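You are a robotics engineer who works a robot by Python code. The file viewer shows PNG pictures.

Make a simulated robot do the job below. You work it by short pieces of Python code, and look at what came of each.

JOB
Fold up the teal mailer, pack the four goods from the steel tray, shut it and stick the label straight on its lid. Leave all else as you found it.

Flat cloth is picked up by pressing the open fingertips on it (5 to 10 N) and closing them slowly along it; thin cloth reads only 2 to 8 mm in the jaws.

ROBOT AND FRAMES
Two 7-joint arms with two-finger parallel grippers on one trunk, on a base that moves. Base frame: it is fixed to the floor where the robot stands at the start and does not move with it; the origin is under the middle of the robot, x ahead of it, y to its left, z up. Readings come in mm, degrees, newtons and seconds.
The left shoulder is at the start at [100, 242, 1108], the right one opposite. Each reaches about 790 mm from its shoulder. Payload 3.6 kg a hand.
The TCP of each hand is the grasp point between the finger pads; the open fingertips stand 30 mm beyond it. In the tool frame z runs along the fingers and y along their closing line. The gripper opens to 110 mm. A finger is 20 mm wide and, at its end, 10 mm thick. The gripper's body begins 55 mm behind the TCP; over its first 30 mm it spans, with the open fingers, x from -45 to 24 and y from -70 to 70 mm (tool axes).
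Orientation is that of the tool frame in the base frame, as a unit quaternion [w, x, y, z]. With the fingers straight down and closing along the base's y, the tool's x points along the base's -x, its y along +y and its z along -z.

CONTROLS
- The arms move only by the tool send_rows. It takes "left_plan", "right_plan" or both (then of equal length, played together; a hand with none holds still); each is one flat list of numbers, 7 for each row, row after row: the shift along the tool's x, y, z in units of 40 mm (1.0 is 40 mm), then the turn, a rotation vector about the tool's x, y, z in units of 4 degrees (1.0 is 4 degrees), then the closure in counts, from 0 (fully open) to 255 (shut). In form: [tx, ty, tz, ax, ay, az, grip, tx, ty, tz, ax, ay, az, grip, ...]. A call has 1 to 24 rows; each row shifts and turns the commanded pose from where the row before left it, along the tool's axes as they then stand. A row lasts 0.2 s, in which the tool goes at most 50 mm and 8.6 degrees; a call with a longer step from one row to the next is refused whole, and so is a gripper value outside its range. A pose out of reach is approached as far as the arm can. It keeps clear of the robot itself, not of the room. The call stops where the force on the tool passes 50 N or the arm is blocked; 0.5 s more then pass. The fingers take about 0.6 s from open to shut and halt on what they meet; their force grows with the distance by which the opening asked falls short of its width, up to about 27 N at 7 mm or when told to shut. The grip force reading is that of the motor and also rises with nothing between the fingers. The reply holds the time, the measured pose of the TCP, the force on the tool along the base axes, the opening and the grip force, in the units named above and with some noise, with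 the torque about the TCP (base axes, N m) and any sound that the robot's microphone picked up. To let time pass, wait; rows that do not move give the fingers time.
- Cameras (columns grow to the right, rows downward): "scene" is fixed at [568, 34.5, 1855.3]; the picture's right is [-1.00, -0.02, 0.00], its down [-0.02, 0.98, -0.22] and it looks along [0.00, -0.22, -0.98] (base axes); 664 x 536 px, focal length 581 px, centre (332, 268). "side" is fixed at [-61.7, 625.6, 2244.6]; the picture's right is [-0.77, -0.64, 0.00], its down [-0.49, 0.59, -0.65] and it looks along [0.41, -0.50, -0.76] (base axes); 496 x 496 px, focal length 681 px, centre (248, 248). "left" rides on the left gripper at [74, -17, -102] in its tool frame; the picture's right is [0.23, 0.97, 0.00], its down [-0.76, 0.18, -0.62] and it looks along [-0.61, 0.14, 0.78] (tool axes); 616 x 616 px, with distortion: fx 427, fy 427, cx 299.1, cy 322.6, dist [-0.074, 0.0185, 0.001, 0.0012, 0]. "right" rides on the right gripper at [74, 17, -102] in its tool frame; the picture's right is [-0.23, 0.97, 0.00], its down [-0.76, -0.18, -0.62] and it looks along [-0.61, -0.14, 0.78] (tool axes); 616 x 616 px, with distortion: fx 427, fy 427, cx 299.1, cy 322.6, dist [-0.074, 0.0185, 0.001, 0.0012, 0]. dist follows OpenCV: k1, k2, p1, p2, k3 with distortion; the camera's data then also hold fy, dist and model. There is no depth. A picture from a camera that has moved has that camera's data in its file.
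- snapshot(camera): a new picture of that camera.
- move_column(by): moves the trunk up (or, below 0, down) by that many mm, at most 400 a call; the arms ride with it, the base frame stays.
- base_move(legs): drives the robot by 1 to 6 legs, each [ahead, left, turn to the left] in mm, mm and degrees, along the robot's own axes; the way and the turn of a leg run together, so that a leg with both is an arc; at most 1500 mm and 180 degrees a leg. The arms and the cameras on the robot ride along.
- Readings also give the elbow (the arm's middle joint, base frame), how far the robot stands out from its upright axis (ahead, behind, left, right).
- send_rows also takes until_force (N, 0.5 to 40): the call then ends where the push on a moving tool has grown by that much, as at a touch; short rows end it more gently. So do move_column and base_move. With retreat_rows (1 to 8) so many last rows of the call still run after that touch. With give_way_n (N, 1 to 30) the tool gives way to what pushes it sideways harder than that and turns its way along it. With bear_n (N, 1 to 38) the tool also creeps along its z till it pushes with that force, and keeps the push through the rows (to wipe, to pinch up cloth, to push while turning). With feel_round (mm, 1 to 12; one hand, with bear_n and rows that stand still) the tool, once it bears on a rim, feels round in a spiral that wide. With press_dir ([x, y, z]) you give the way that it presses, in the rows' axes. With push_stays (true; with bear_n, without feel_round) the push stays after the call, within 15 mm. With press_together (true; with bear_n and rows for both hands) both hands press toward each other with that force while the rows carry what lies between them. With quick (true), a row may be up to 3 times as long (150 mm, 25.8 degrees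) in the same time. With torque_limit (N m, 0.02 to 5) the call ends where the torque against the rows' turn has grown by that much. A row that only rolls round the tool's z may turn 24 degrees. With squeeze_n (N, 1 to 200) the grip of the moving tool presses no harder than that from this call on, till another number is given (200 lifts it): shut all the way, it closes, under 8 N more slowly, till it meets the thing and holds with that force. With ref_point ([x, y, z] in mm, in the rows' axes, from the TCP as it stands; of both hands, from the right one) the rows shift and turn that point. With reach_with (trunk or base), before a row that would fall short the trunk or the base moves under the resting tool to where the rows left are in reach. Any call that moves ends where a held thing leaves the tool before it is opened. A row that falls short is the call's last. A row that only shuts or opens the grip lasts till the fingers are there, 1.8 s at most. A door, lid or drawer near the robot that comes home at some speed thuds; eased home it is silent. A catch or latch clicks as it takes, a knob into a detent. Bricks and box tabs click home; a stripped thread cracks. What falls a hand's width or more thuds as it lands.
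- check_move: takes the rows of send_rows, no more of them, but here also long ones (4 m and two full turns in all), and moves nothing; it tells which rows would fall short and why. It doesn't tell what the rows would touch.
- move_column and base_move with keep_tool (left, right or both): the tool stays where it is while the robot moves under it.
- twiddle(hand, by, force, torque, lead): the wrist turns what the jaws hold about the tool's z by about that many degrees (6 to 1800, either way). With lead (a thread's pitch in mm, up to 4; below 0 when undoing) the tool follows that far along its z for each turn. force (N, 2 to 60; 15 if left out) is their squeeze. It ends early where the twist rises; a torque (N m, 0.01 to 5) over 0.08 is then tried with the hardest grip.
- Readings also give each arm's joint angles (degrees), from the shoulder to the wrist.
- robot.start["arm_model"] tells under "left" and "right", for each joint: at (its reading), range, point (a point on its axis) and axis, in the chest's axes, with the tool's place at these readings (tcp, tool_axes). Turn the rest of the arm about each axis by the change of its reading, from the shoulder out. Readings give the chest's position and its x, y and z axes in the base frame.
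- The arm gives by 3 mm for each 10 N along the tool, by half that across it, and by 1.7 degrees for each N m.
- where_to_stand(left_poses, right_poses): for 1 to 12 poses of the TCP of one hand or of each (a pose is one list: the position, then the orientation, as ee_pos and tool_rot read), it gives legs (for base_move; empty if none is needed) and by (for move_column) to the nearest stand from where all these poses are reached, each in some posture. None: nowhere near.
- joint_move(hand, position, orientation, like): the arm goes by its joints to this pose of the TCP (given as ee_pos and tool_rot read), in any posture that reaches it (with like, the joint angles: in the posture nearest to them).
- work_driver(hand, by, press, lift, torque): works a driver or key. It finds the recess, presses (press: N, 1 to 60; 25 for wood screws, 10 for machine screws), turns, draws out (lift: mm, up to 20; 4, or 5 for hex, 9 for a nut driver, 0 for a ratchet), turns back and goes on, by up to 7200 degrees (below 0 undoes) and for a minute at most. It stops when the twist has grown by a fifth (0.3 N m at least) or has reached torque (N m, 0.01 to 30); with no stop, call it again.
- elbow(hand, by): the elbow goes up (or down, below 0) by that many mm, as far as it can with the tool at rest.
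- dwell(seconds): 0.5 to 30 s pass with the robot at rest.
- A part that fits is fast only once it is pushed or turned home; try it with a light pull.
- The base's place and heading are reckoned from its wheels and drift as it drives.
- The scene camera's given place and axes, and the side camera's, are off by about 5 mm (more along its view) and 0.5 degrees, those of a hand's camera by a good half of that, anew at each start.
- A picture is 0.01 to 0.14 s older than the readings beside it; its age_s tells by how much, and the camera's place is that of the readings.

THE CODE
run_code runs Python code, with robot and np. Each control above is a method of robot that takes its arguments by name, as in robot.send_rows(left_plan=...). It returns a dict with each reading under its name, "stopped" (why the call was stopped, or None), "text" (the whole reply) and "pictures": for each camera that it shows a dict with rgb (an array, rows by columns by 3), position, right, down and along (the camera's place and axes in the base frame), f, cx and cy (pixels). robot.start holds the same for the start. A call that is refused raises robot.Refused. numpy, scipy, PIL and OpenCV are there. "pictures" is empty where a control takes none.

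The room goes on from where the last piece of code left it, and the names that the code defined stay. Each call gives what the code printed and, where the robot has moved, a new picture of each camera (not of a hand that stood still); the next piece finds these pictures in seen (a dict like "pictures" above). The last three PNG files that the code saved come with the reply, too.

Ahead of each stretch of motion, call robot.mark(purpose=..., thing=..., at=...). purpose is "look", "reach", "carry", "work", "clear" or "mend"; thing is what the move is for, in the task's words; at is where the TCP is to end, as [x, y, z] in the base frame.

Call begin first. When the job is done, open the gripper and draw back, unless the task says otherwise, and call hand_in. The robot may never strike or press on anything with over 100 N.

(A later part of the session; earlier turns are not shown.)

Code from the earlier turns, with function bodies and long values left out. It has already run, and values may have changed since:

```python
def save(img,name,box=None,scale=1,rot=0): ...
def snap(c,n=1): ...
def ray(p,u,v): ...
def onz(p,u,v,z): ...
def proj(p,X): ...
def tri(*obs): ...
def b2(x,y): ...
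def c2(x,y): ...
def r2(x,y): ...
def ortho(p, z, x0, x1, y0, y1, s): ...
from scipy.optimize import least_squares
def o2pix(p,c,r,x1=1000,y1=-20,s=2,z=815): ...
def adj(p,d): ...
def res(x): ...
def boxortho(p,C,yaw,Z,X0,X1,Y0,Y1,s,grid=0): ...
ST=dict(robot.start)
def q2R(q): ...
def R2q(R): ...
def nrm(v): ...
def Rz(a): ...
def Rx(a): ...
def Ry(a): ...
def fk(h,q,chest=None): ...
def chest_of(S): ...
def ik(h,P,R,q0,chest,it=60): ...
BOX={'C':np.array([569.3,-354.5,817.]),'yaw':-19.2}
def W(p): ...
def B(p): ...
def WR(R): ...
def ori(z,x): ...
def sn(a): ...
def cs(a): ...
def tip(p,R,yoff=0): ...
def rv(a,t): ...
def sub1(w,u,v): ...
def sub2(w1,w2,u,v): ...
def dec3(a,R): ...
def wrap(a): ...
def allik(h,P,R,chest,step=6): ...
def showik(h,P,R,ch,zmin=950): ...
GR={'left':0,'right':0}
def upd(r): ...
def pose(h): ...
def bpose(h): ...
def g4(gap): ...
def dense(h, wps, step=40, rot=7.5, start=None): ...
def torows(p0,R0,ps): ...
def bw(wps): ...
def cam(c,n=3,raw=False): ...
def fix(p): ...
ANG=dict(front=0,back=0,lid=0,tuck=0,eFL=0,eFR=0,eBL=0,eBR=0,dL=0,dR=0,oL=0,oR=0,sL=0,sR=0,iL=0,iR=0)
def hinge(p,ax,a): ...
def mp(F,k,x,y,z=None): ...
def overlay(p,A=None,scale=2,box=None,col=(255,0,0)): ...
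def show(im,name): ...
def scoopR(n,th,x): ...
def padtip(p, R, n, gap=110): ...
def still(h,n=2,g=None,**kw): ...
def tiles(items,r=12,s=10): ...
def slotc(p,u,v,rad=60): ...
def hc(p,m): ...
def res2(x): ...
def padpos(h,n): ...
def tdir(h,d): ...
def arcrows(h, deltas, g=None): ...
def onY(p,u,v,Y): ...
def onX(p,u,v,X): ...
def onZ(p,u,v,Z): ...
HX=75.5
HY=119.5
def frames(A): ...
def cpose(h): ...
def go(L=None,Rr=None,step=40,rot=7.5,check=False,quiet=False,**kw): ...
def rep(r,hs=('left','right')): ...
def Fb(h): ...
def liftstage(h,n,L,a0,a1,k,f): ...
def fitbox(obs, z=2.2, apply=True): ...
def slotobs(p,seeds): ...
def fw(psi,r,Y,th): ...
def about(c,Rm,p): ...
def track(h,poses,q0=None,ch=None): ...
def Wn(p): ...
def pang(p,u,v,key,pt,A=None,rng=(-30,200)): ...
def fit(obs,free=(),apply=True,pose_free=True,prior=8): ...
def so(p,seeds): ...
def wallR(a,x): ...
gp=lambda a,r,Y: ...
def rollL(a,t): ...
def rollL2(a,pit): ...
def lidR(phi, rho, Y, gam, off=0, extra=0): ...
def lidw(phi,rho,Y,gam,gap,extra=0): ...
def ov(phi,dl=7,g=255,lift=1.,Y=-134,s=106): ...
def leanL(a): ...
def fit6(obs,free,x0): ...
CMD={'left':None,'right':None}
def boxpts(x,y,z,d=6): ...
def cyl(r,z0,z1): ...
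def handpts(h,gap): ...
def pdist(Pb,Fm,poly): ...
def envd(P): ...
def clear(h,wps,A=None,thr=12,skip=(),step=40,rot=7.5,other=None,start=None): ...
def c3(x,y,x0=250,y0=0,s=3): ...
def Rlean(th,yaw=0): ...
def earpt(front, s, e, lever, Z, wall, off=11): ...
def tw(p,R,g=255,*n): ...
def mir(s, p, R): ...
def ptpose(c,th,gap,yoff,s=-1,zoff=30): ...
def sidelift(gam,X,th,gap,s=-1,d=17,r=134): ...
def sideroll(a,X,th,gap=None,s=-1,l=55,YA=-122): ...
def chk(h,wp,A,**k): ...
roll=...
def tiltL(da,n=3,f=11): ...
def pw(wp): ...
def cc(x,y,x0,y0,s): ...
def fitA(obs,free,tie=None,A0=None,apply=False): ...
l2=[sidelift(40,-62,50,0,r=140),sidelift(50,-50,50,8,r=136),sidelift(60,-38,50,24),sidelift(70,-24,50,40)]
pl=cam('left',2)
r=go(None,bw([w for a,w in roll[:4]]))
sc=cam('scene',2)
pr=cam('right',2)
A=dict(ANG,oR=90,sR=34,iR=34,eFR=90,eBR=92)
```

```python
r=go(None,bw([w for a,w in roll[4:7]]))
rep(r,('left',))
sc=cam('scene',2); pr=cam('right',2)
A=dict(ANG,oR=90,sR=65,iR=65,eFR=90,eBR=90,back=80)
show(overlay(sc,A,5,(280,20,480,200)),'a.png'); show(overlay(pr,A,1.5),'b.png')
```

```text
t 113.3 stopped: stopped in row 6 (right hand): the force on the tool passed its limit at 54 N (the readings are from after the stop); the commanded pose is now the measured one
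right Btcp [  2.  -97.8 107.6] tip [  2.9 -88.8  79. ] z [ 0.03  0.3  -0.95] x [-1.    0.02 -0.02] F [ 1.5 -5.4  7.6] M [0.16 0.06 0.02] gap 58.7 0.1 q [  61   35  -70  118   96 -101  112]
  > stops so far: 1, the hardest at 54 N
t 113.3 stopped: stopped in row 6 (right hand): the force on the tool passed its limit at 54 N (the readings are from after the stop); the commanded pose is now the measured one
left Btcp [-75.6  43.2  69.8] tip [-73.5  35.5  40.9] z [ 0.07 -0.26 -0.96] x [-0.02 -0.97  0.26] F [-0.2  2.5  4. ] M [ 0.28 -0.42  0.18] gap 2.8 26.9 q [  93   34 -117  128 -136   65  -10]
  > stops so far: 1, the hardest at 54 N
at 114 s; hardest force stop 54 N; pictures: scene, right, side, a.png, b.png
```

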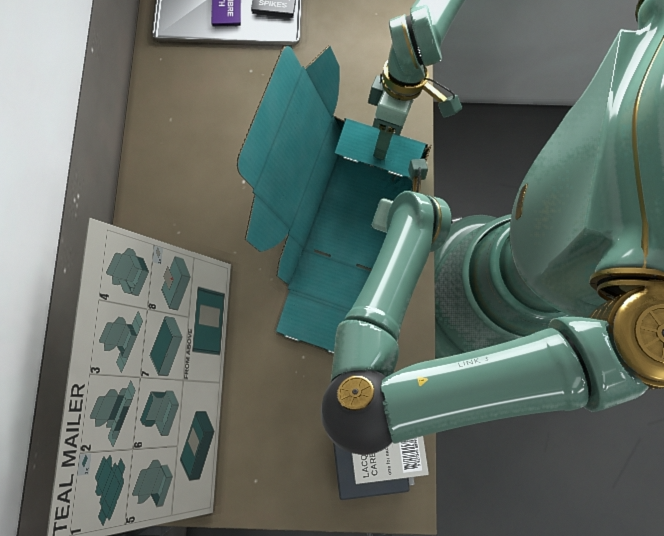

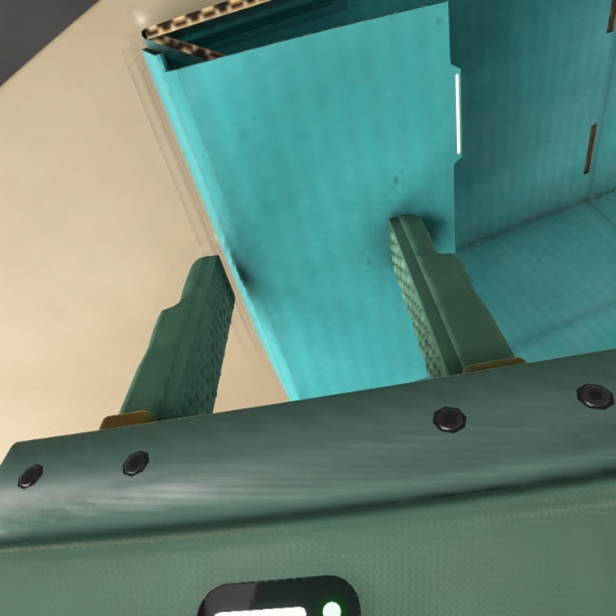

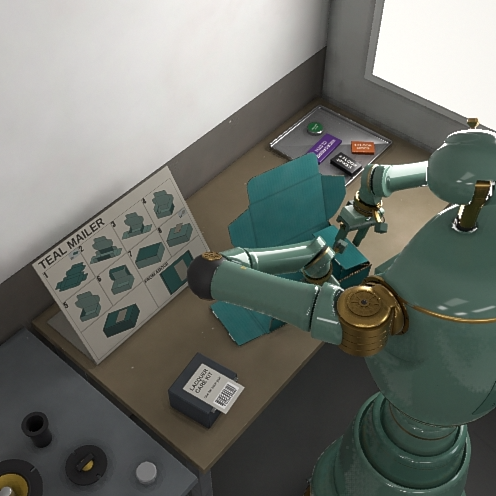

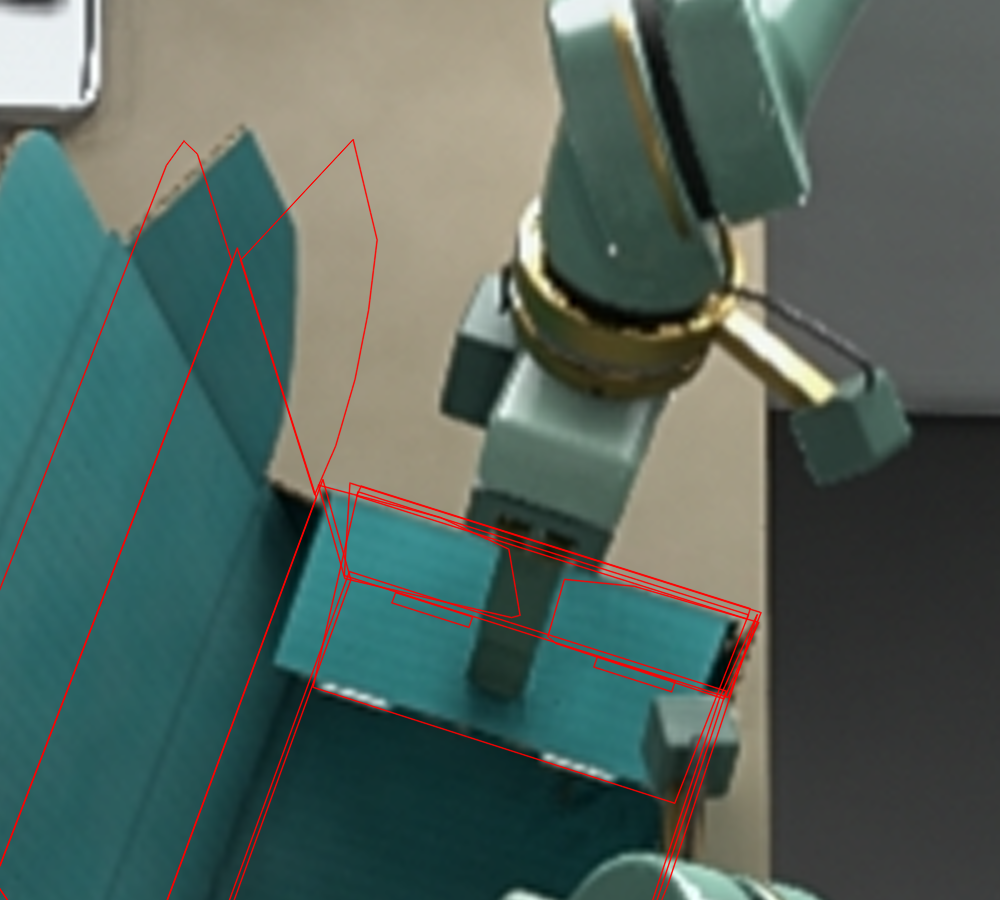

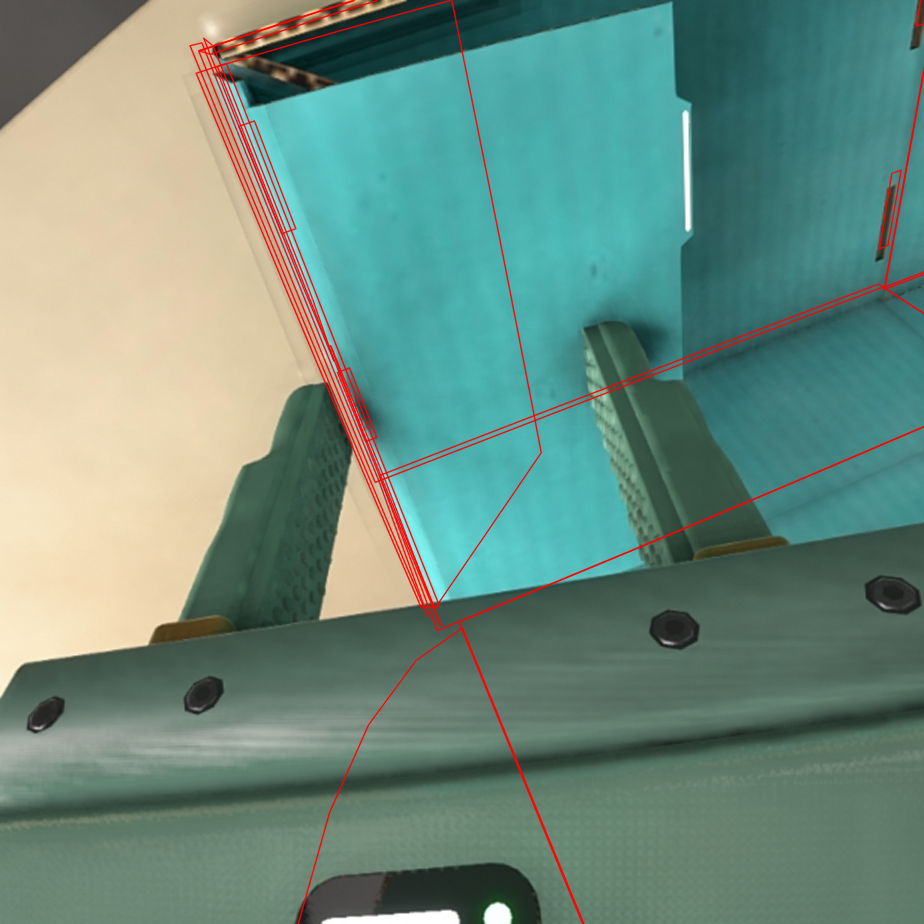

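```python
pr=cam('right',4); sc=cam('scene',4); sd=cam('side',4); pl=cam('left',3)
save(pr['rgb'],'a.png',box=(120,0,360,160),scale=5)
save(sc['rgb'],'b.png',box=(310,90,450,210),scale=8)
save(sd['rgb'],'c.png',box=(290,190,400,300),scale=8)
```

```text
at 114 s; pictures: a.png, b.png, c.png
```

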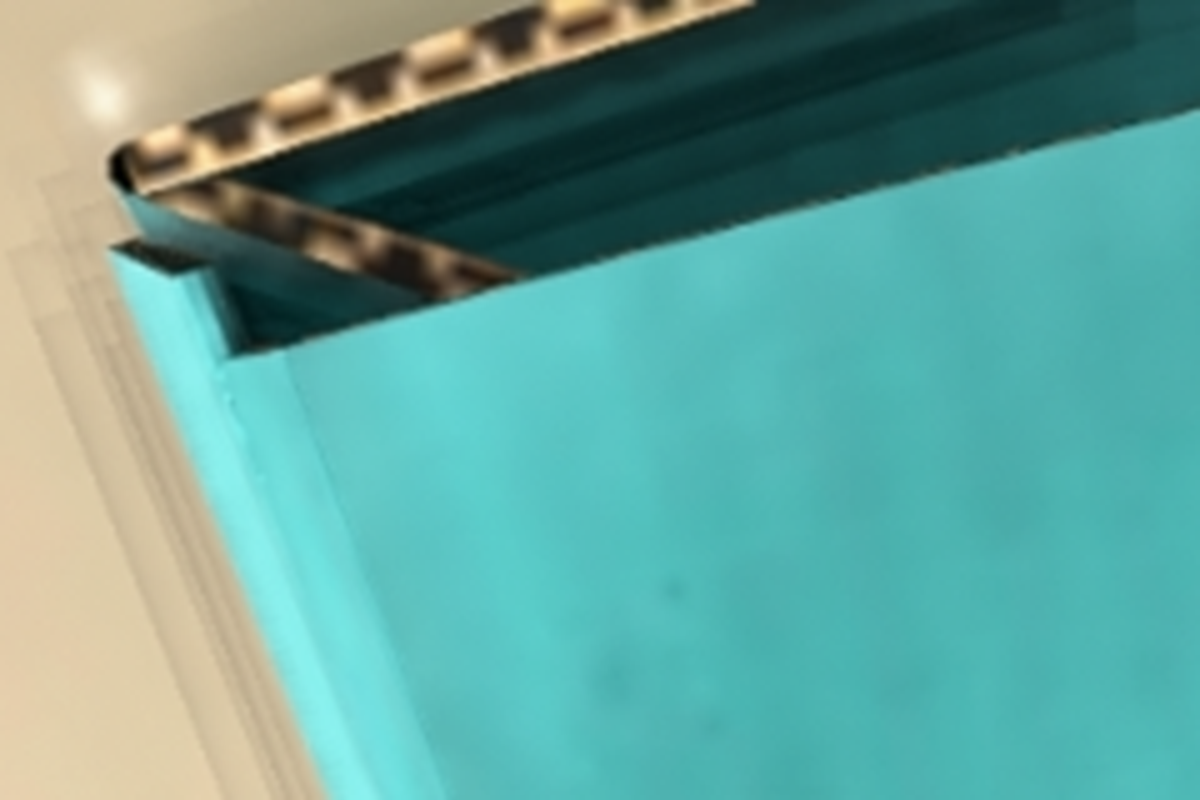

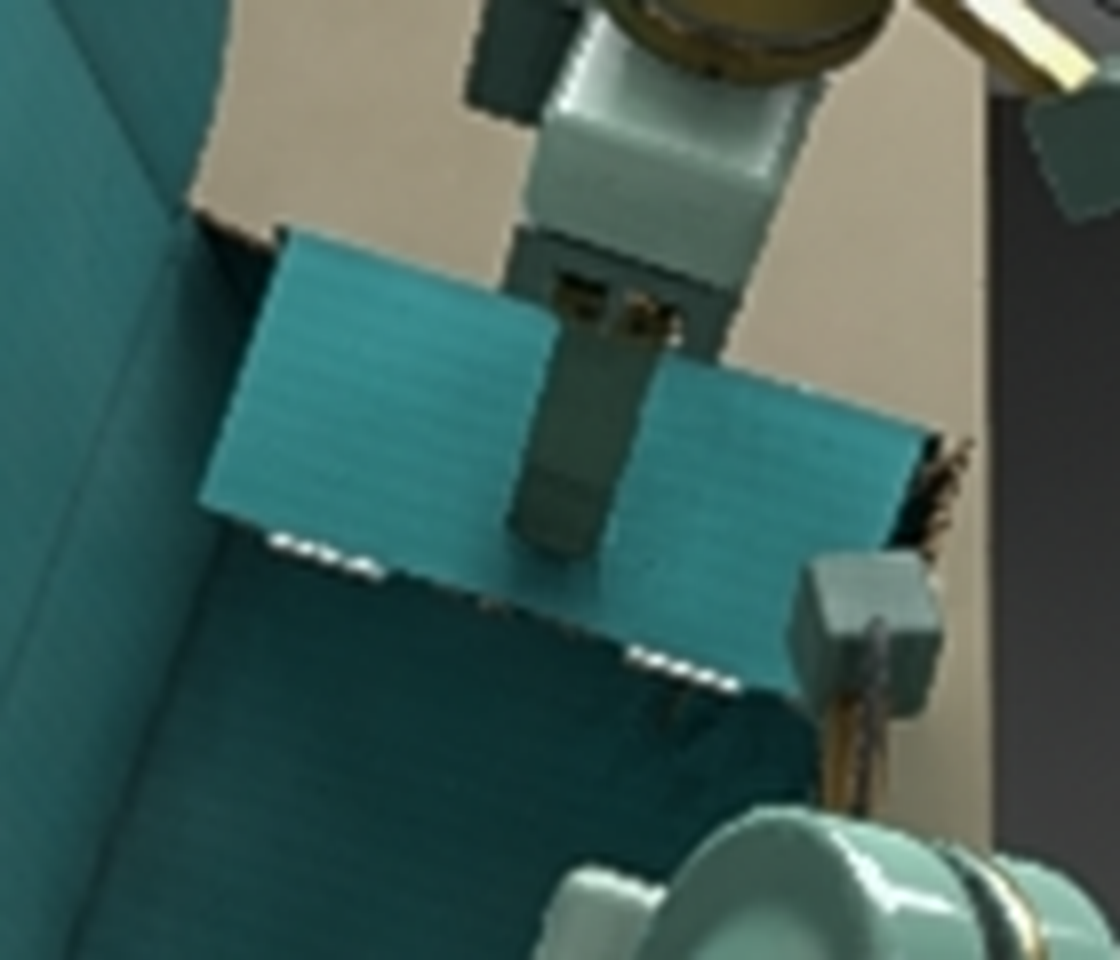

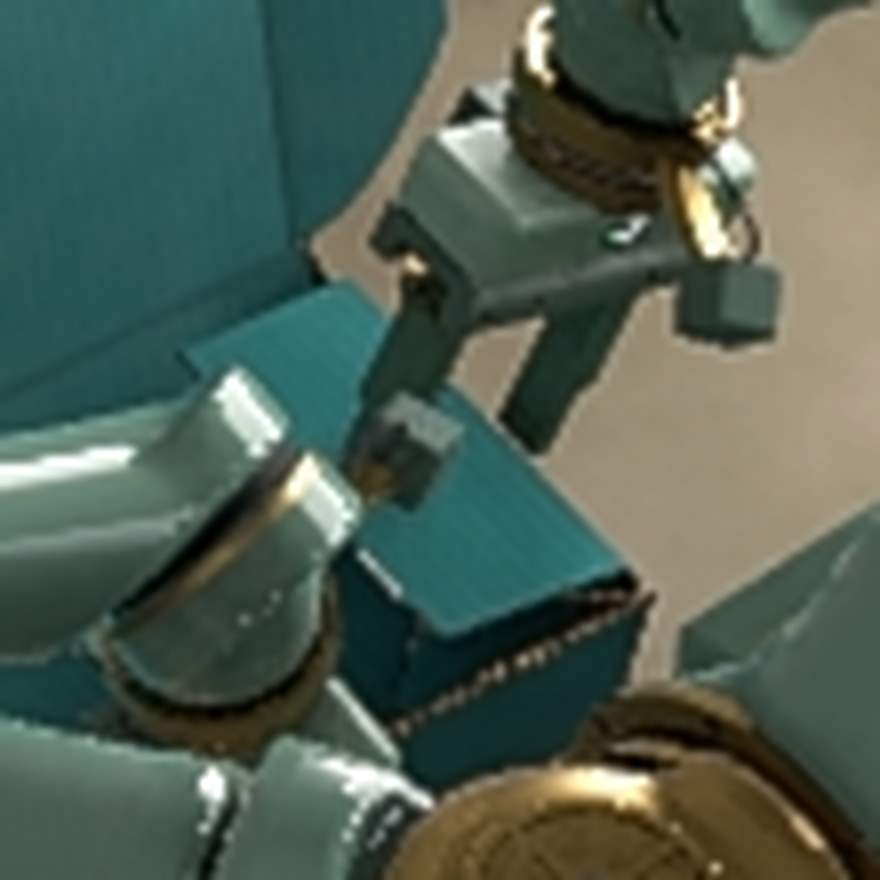

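```python
print('cam',B(pr['position']))
for nm,xy,Z in [('front top outer corner',(118,152),75),('front top inner corner',(143,192),75),('outer top outer',(175,275),75),('outer top inner',(210,265),75),('outer bottom',(110,248),2),('ear edge a',(215,180),72.5),('ear edge b',(522,278),71),('ear edge a2',(165,205),72.5),('ear b2',(440,300),71),('spine corner',(228,358),78),('front edge far',(750,5),75),('inner edge',(1195,108),83)]:
    print(nm,onZ(pr,*cc(*xy,120,0,5),Z).round(1))
print(onZ(pr,448,2,85), onZ(pr,456,67,85),onZ(pr,461,155,85))
for nm,xy,Z in [('inner back tip',(200,500),85),('outer back top',(280,228),76),('outer front top',(935,438),76),('front top',(970,445),75),('back top',(195,210),70),('ear tip',(665,725),56)]:
    print(nm,onZ(sc,*cc(*xy,310,90,8),Z).round(1))
save(pr['rgb'],'a.png',scale=2)
save(pl['rgb'],'b.png',scale=1.5)
```

```text
cam [ -76.59 -112.48  207.5 ]
front top outer corner [ -75.9 -114.1   75. ]
front top inner corner [ -73.9 -113.6   75. ]
outer top outer [ -70.  -113.6   75. ]
outer top inner [ -69.9 -111.8   75. ]
outer bottom [ -69.6 -118.3    2. ]
ear edge a [ -73.3 -109.9   72.5]
ear edge b [-64.4 -95.9  71. ]
ear edge a2 [ -73.  -112.8   72.5]
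ear b2 [ -64.7 -100.6   71. ]
spine corner [ -65.9 -112.6   78. ]
front edge far [-73.5 -80.7  75. ]
inner edge [-63.6 -60.5  83. ]
[-62.12 -35.11  85.  ] [-45.31 -33.21  85.  ] [-18.3  -32.07  85.  ]
inner back tip [ 78.4 -39.7  85. ]
outer back top [  84.  -111.2   76. ]
outer front top [ -69.5 -110.4   76. ]
front top [ -77.3 -111.8   75. ]
back top [ 104.4 -112.1   70. ]
ear tip [-33.  -34.7  56. ]
at 114 s; pictures: a.png, b.png
```

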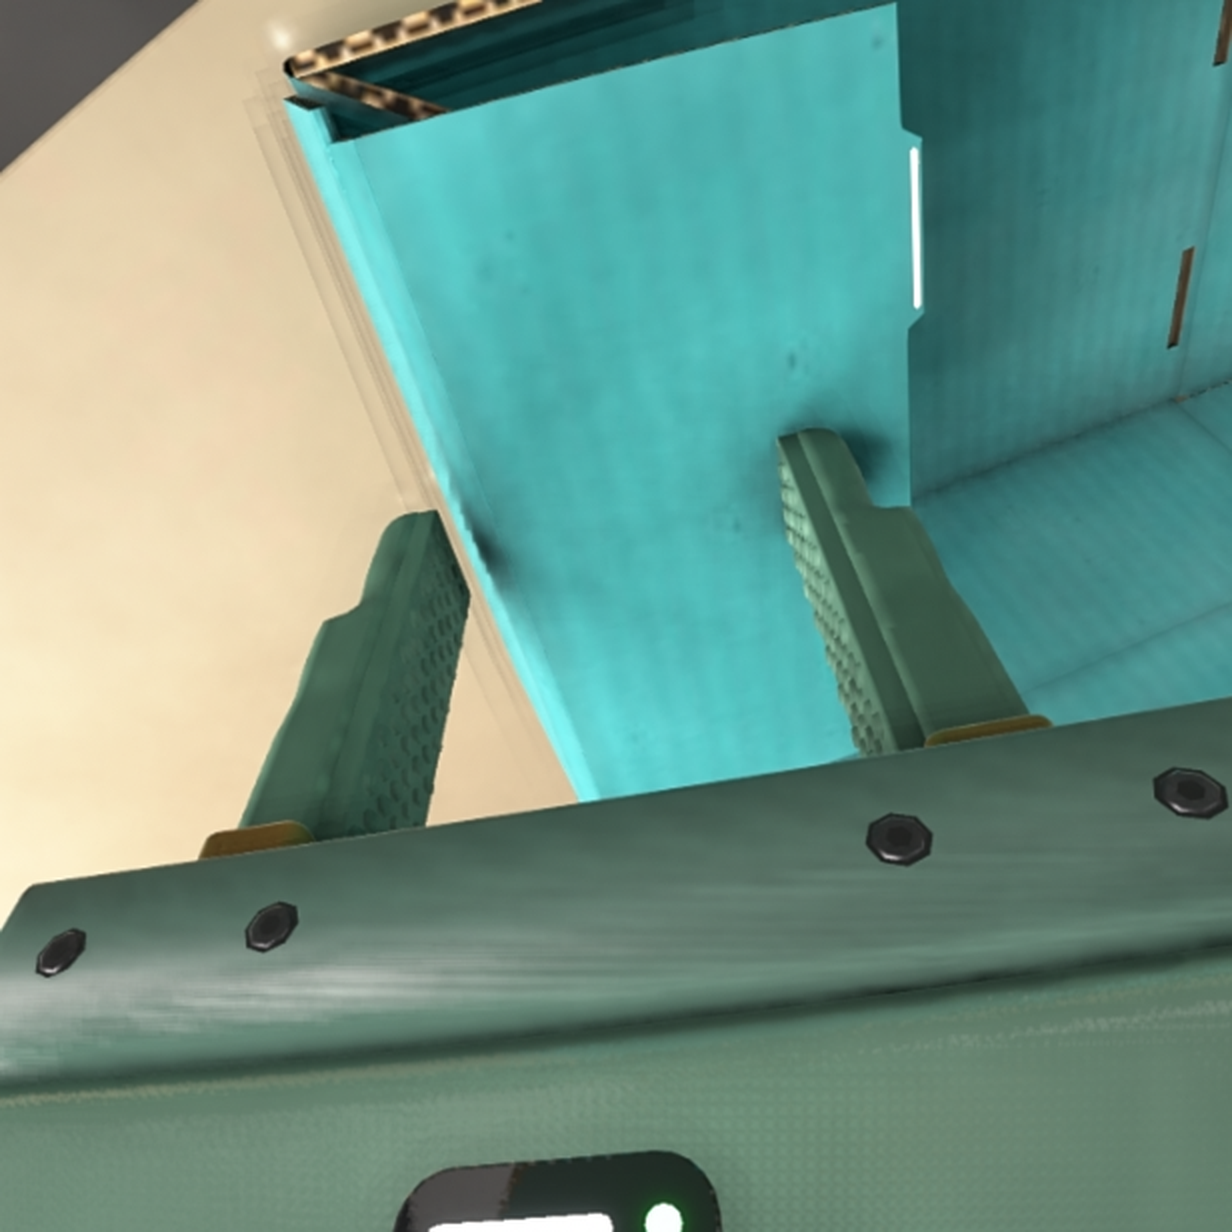

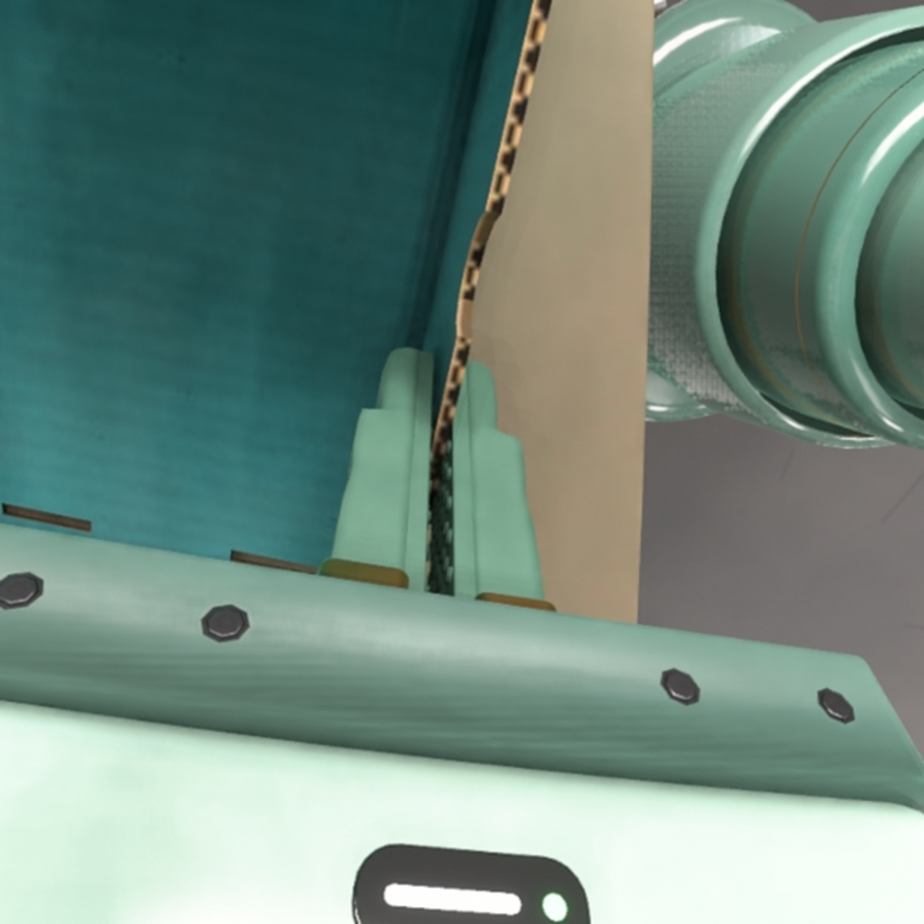

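```python
oR_=[(pr,*cc(110,248,120,0,5),'oR',-77,-120,0),(pr,*cc(175,275,120,0,5),'oR',-77,-194.3,0),(pr,*cc(143,192,120,0,5),'front',-150,-117,3),(pr,*cc(750,5,120,0,5),'front',-150,-84,3)]
osl=so(pr,[(590,150,1,1)])
print([(round(o[1]),round(o[2]),o[4]) for o in osl])
ANG.update(oR=93,sR=42,iR=42,eFR=148,eBR=106,back=68,front=85.5)
C_old,y_old=BOX['C'].copy(),BOX['yaw']
osc=[(sc,*cc(280,228,310,90,8),'oR',77,-194.3,0),(sc,*cc(935,438,310,90,8),'oR',-77,-194.3,0),(sc,*cc(200,500,310,90,8),'iR',70,-274,0)]
fit(oR_[:3]+osl,['oR','front'])
print('left cam slots',[onZ(pl,*q,2.2).round(1) for q in [(2,339),(61,351),(154,370)]])
print(bpose('left'),bpose('right'))
sc=cam('scene',3)
show(overlay(sc,ANG,4,(220,20,480,370)),'a.png'); show(overlay(pr,ANG,1.5),'b.png')
```

```text
[(595, 123, 24.5), (586, 172, 55.6)]
fit C [ 515.2 -325.1] yaw -17.61 {'oR': 92.9, 'front': 83.9} res [ 1.2 -1.4  0.   0.1 -1.8  0.7  1.7  0.9  1.7  0.9]
left cam slots [array([ 50.9, 112.6,   2.2]), array([ 20.2, 112.5,   2.2]), array([-28. , 112.6,   2.2])]
(array([-82.67,  40.53,  69.8 ]), array([[-0.02, -1.  ,  0.07],
       [-0.97, -0.  , -0.26],
       [ 0.26, -0.07, -0.96]])) (array([  -5.01, -100.38,  107.6 ]), array([[-1.  ,  0.01,  0.03],
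       [ 0.02,  0.95,  0.3 ],
       [-0.02,  0.3 , -0.95]]))
at 114 s; pictures: a.png, b.png
```

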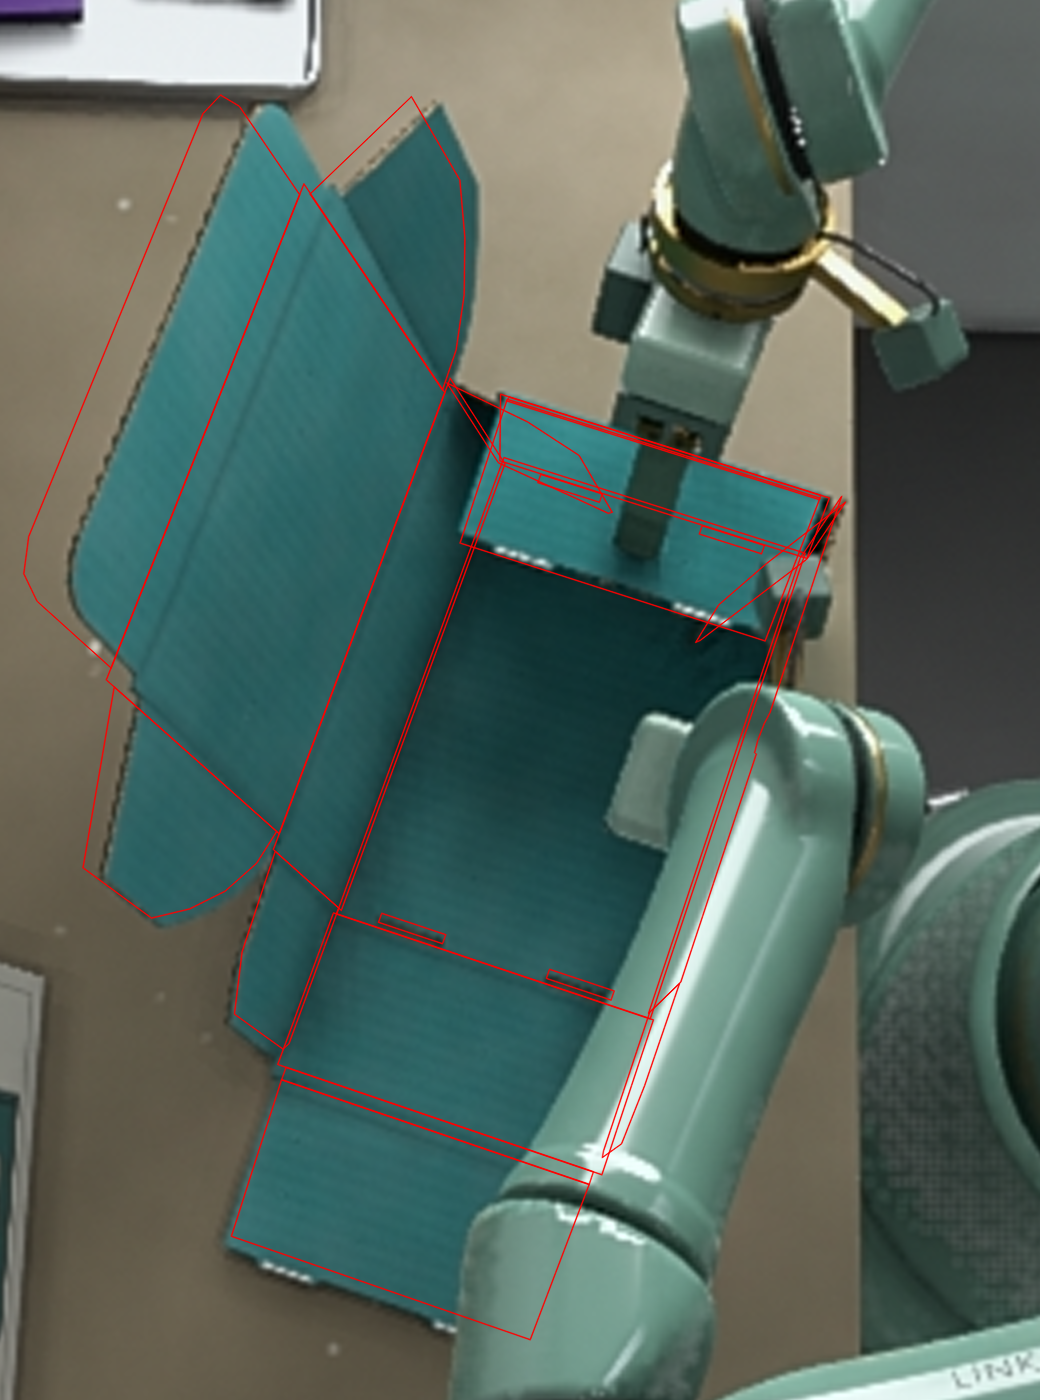

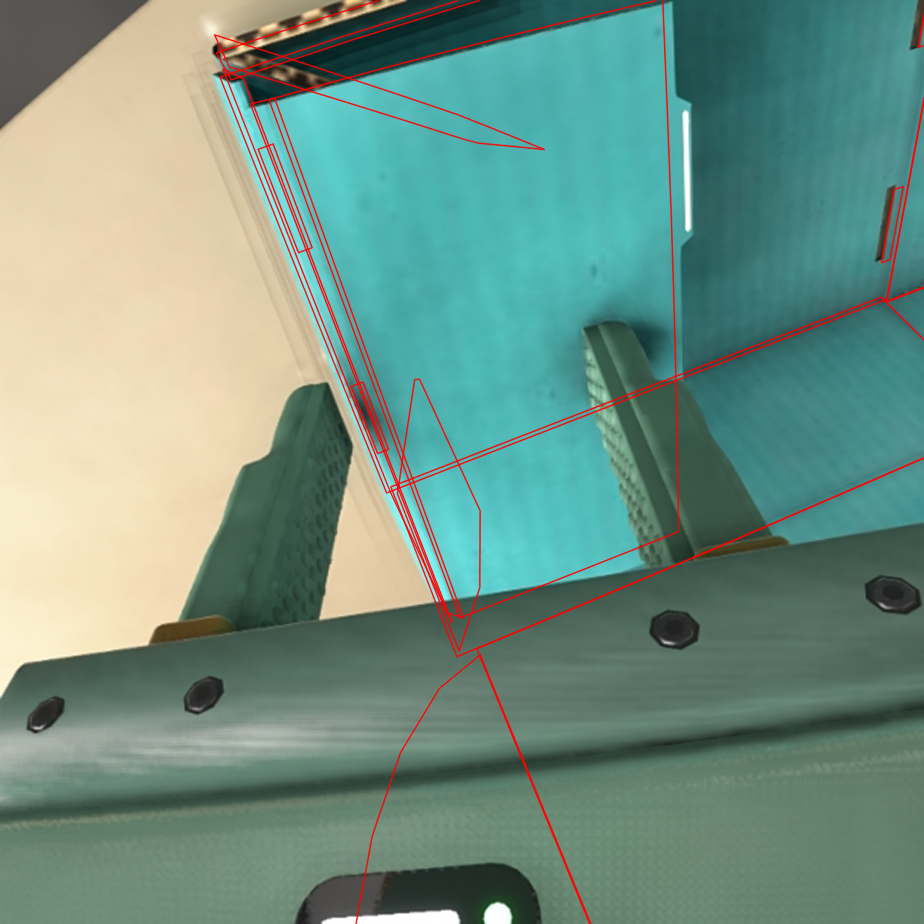

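```python
def innerframe(a,o=90,s=-1):
    # inner hinge point (Y,Z), direction u and top normal n; a = total angle from upright
    sp=(a-(o-90))/2+(o-90)
    root=np.array([0,-HY-74.8*cs(o)+6*sn(sp),.5+74.8*sn(o)+6*cs(sp)])
    return root,np.array([0,sn(a),cs(a)]),np.array([0,-cs(a),sn(a)])
def Hpose(X,Yo,Zo,psi,a,l,o=89,info=False):
    # outer pad tip centre at (X,Yo,Zo or free); inner fingertip on the inner wall at lever l
    root,u,n=innerframe(a,o)
    def mk(x):
        th,gap=x[:2]; R=Rlean(th,psi); z=Zo if Zo is not None else 0
        return np.array([X,Yo,z])-R@np.array([0,-gap/2,30.]),R
    def rs(x):
        p,R=mk(x); C=np.array([p+R@np.array([xx,x[1]/2+yy,30]) for xx in(-9,9) for yy in(0,9)])
        d=(C-root)@n-1.5; w=np.exp(-(d-d.min())/.5); w/=w.sum()
        return [d.min(),(w@C-root)@u-l]
    f=least_squares(rs,[20,50]); p,R=mk(f.x)
    if info: print('th %.1f gap %.1f'%tuple(f.x),'tcp',p.round(1),'inner pad',(p+R@np.array([0,f.x[1]/2,30])).round(1))
    return p,R,g4(f.x[1])
h1=Hpose(-10,-124,66,0,70,48,87,True)
h2=Hpose(-66,-124,64,-8,72,48,87,True)
h3=Hpose(-78,-121.5,60,-35,80,42,89,True)
h4=Hpose(-78,-121.5,58,-35,92,40,89,True)
h5=Hpose(-78,-121.5,50,-35,112,40,89,True)
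h6=Hpose(-40,-122,48,-10,122,44,89,True)
A=dict(ANG,oR=88,sR=36,iR=36,eFR=90,front=89.5)
for w in (h1,h2,h3,h4,h5,h6): chk('right',w,A,skip=('oR','iR','sR'))
go(None,bw([h1,h2,h3,h4,h5,h6]),check=True)
track('right',[(str(i),w[0],w[1]) for i,w in enumerate((h1,h2,h3,h4,h5,h6))])
```

```text
th 33.5 gap 58.0 tcp [ -10.  -116.4  107. ] inner pad [-10.  -75.6  98. ]
th 33.7 gap 58.6 tcp [ -64.9 -116.4  105.2] inner pad [-59.2 -75.7  96.5]
th 30.0 gap 57.4 tcp [ -72.4 -113.4  100.3] inner pad [-49.5 -80.8  88.7]
th 20.8 gap 61.1 tcp [ -67.7 -106.8   96.9] inner pad [-45.2 -74.7  79.7]
th 14.3 gap 61.0 tcp [ -65.3 -103.4   86.6] inner pad [-44.1 -73.1  65.1]
th 10.0 gap 47.4 tcp [ -36.8 -104.1   81.7] inner pad [-31.9 -76.   56.2]
right 1 rows; near: {'f-:eFR': (5.6, 1)}
right 1 rows; near: {'f-:front': (5.6, 1), 'f-:eFR': (4.1, 1)}
right 1 rows; near: {'f-:front': (4.0, 1), 'f-:eFR': (4.1, 1)}
right 1 rows; near: {'f-:front': (4.0, 1), 'f-:eFR': (4.1, 1)}
right 1 rows; near: {'f-:front': (4.0, 1), 'f-:eFR': (4.1, 1), 'body:other': (11.7, 1)}
right 1 rows; near: {'f-:eFR': (1.8, 1), 'body:other': (10.4, 1)}
16 rows: every row is in reach
0 jump 20 m30 [ 49  44 -59 121  94 -83  92] elbow [ 241. -741. 1047.]
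1 jump 17 m30 [ 42  47 -61 134  80 -82 109] elbow [ 211. -747. 1037.]
2 jump 40 m22 [  36   40  -62  141   65 -102  150] elbow [ 211. -716. 1003.]
3 jump 21 m15 [  35   30  -56  136   80 -123  157] elbow [ 231. -676.  978.]
4 jump 7 m9 [  39   27  -59  131   87 -130  162] elbow [ 253. -666.  983.]
5 jump 28 m30 [  42   25  -56  121   97 -132  134] elbow [ 270. -659.  989.]
at 114 s; pictures: scene, side
```

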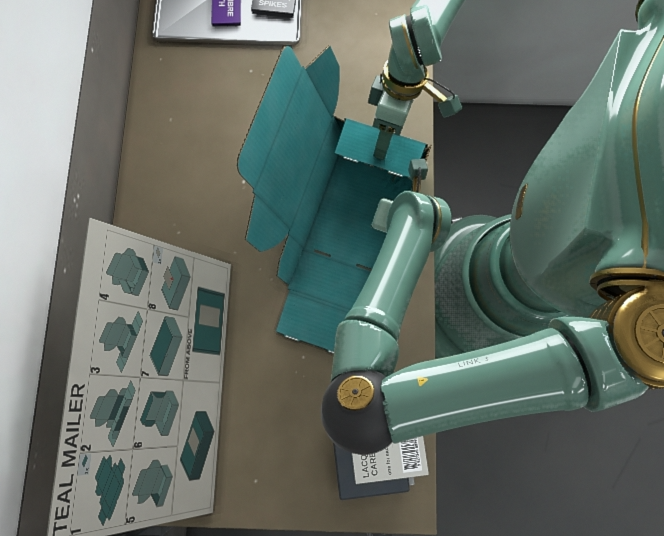

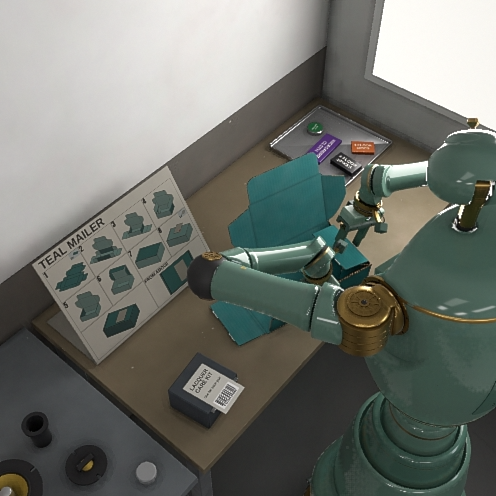

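```python
def Lback(th,lean,Yt=146,h=34,gap=40,dX=-2.5):
    R=Ry(90-th)@leanL(lean); t=np.array([HX+dX,0,.5])+Ry(90-th)@np.array([0,Yt,h]); return tip(t,R),R,g4(gap)
ch=chest_of(ST)
for lean in (50,58,66,75):
  for th in (69,90):
    w=Lback(th,lean); print(lean,th,w[0].round(0),showik('left',W(w[0]),WR(w[1]),ch,930)); chk('left',w,dict(ANG,back=th,lid=2),thr=25)
print(ST['left_joint angles'])
```

```text
50 69 [ 92. 169.  50.] m52 [  55   30  -50   54 -110  110 -110] ez1046 (996..1177) | m26 [  53   28  -44   54  138 -114  144] ez1037 (996..1177)
left 1 rows; near: {'f+:eBL': (20.8, 1), 'f-:table': (15.3, 1), 'f-:eBL': (16.2, 1), 'cam:dL': (0.2, 1), 'wrist:sheet': (18.4, 1)}
50 90 [ 73. 169.  54.] m65 [  47   43  -50   79  -98   83 -105] ez1042 (951..1214) | m40 [ 38  34 -30  79 122 -98 131] ez1002 (951..1214)
left 1 rows; near: {'f+:eBL': (21.0, 1), 'f+:oL': (24.8, 1), 'f-:eBL': (16.0, 1), 'cam:dL': (0.2, 1)}
58 69 [ 91. 171.  47.] m48 [  52   28  -42   50 -110  112 -115] ez1031 (994..1157) | m27 [  48   25  -30   50  137 -120  144] ez1017 (994..1157)
left 1 rows; near: {'f+:eBL': (20.8, 1), 'f-:table': (14.6, 1), 'f-:eBL': (16.2, 1), 'cam:dL': (21.5, 1), 'wrist:sheet': (11.4, 1)}
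58 90 [ 73. 171.  50.] m58 [  45   41  -49   73  -90   85 -114] ez1035 (955..1191) | m40 [  33   24  -13   73  122 -114  132] ez972 (952..1191)
left 1 rows; near: {'f+:eBL': (21.0, 1), 'f+:oL': (24.0, 1), 'f-:eBL': (16.0, 1), 'cam:dL': (21.5, 1)}
66 69 [ 90. 173.  44.] m43 [  47   24  -29   46 -118  119 -122] ez1013 (994..1135) | m27 [  45   20  -17   46  136 -126  144] ez1003 (993..1135)
left 1 rows; near: {'f+:eBL': (20.8, 1), 'f-:table': (14.0, 1), 'f-:eBL': (16.2, 1), 'body:table': (21.9, 1), 'wrist:sheet': (5.4, 1)}
66 90 [ 73. 173.  47.] m48 [  41   37  -42   66  -90   92 -123] ez1016 (956..1164) | m38 [  32   17   -1   66  125 -124  132] ez961 (955..1164)
left 1 rows; near: {'f+:eBL': (21.0, 1), 'f+:oL': (23.4, 1), 'f-:eBL': (16.0, 1)}
75 69 [ 88. 175.  39.] m37 [  67   32 -101   39  -39  100 -135] ez1075 (994..1109) | m27 [  44   16   -4   39  136 -133  143] ez996 (993..1109)
left 1 rows; near: {'f+:eBL': (20.8, 1), 'f-:table': (13.5, 1), 'f-:eBL': (16.2, 1), 'body:table': (7.2, 1), 'body:iL': (13.3, 1), 'wrist:table': (24.4, 1), 'wrist:sheet': (0.0, 1)}
75 90 [ 73. 175.  42.] m38 [  39   32  -35   57  -92  102 -134] ez1000 (960..1136) | m32 [  34   14    5   57  131 -131  129] ez962 (960..1136)
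left 1 rows; near: {'f+:eBL': (21.0, 1), 'f+:oL': (22.8, 1), 'f-:eBL': (16.0, 1), 'body:table': (15.3, 1), 'body:iL': (12.3, 1)}
[92.7, 33.5, -117.1, 128.3, -136.0, 64.8, -9.8]
at 114 s; pictures: none, as the robot has not moved
```

```python
robot.mark(purpose='mend',thing='right side wall of the teal mailer',at=[float(v) for v in W(h1[0])])
CMD['right']=None; GR['right']=g4(58.7)
r=go(None,bw([h1+(3,)]))
def tiltL(da,n=3,f=11,hx=-HX,sg=1):
    p,R=bpose('left'); CMD['left']=None
    wp=[(about([hx,0,.5],Ry(sg*da*i/n),p),Ry(sg*da*i/n)@R,255) for i in range(1,n+1)]
    return go(bw(wp),bear_n=f,press_dir=tdir('left',[0,0,-1]),push_stays=True)
r=tiltL(4.0,2,10,-77)
rep(r,('right',))
pr=cam('right',3); sc=cam('scene',3)
A=dict(ANG,oR=87,sR=36.5,iR=36.5,eFR=90,eBR=92,front=89.5,lid=3)
show(overlay(pr,A,1.5),'a.png'); save(pr['rgb'],'b.png',box=(100,0,340,160),scale=5); show(overlay(sc,A,5,(300,60,480,220)),'c.png')
```

```text
t 114.7 stopped: None
right Btcp [ -11.  -115.9  105.9] tip [-11.3 -99.6  80.7] z [-0.01  0.54 -0.84] x [-1.   -0.    0.01] F [-0.7 -1.1  1.6] M [ 0.04 -0.04  0.04] gap 57.6 0.8 q [ 49  44 -60 121  95 -83  92]
  > stops so far: 1, the hardest at 54 N
t 115.6 stopped: None
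left Btcp [-78.8  39.9  69.8] tip [-79.1  32.1  40.8] z [-0.01 -0.26 -0.97] x [ 0.   -0.97  0.26] F [-0.2  1.  12.6] M [-0.11 -0.09  0.04] gap 2.7 27.2 q [  93   33 -116  124 -127   63  -16]
  > stops so far: 1, the hardest at 54 N
t 115.6 stopped: None
right Btcp [ -11.1 -116.3  105.8] tip [ -11.4 -100.    80.6] z [-0.01  0.54 -0.84] x [-1.   -0.    0.01] F [ 0.6 -0.6  2.3] M [ 0.05 -0.03  0.01] gap 57.6 0.4 q [ 49  44 -60 120  95 -83  92]
  > stops so far: 1, the hardest at 54 N
at 116 s; pictures: scene, right, left, side, a.png, b.png, c.png
```

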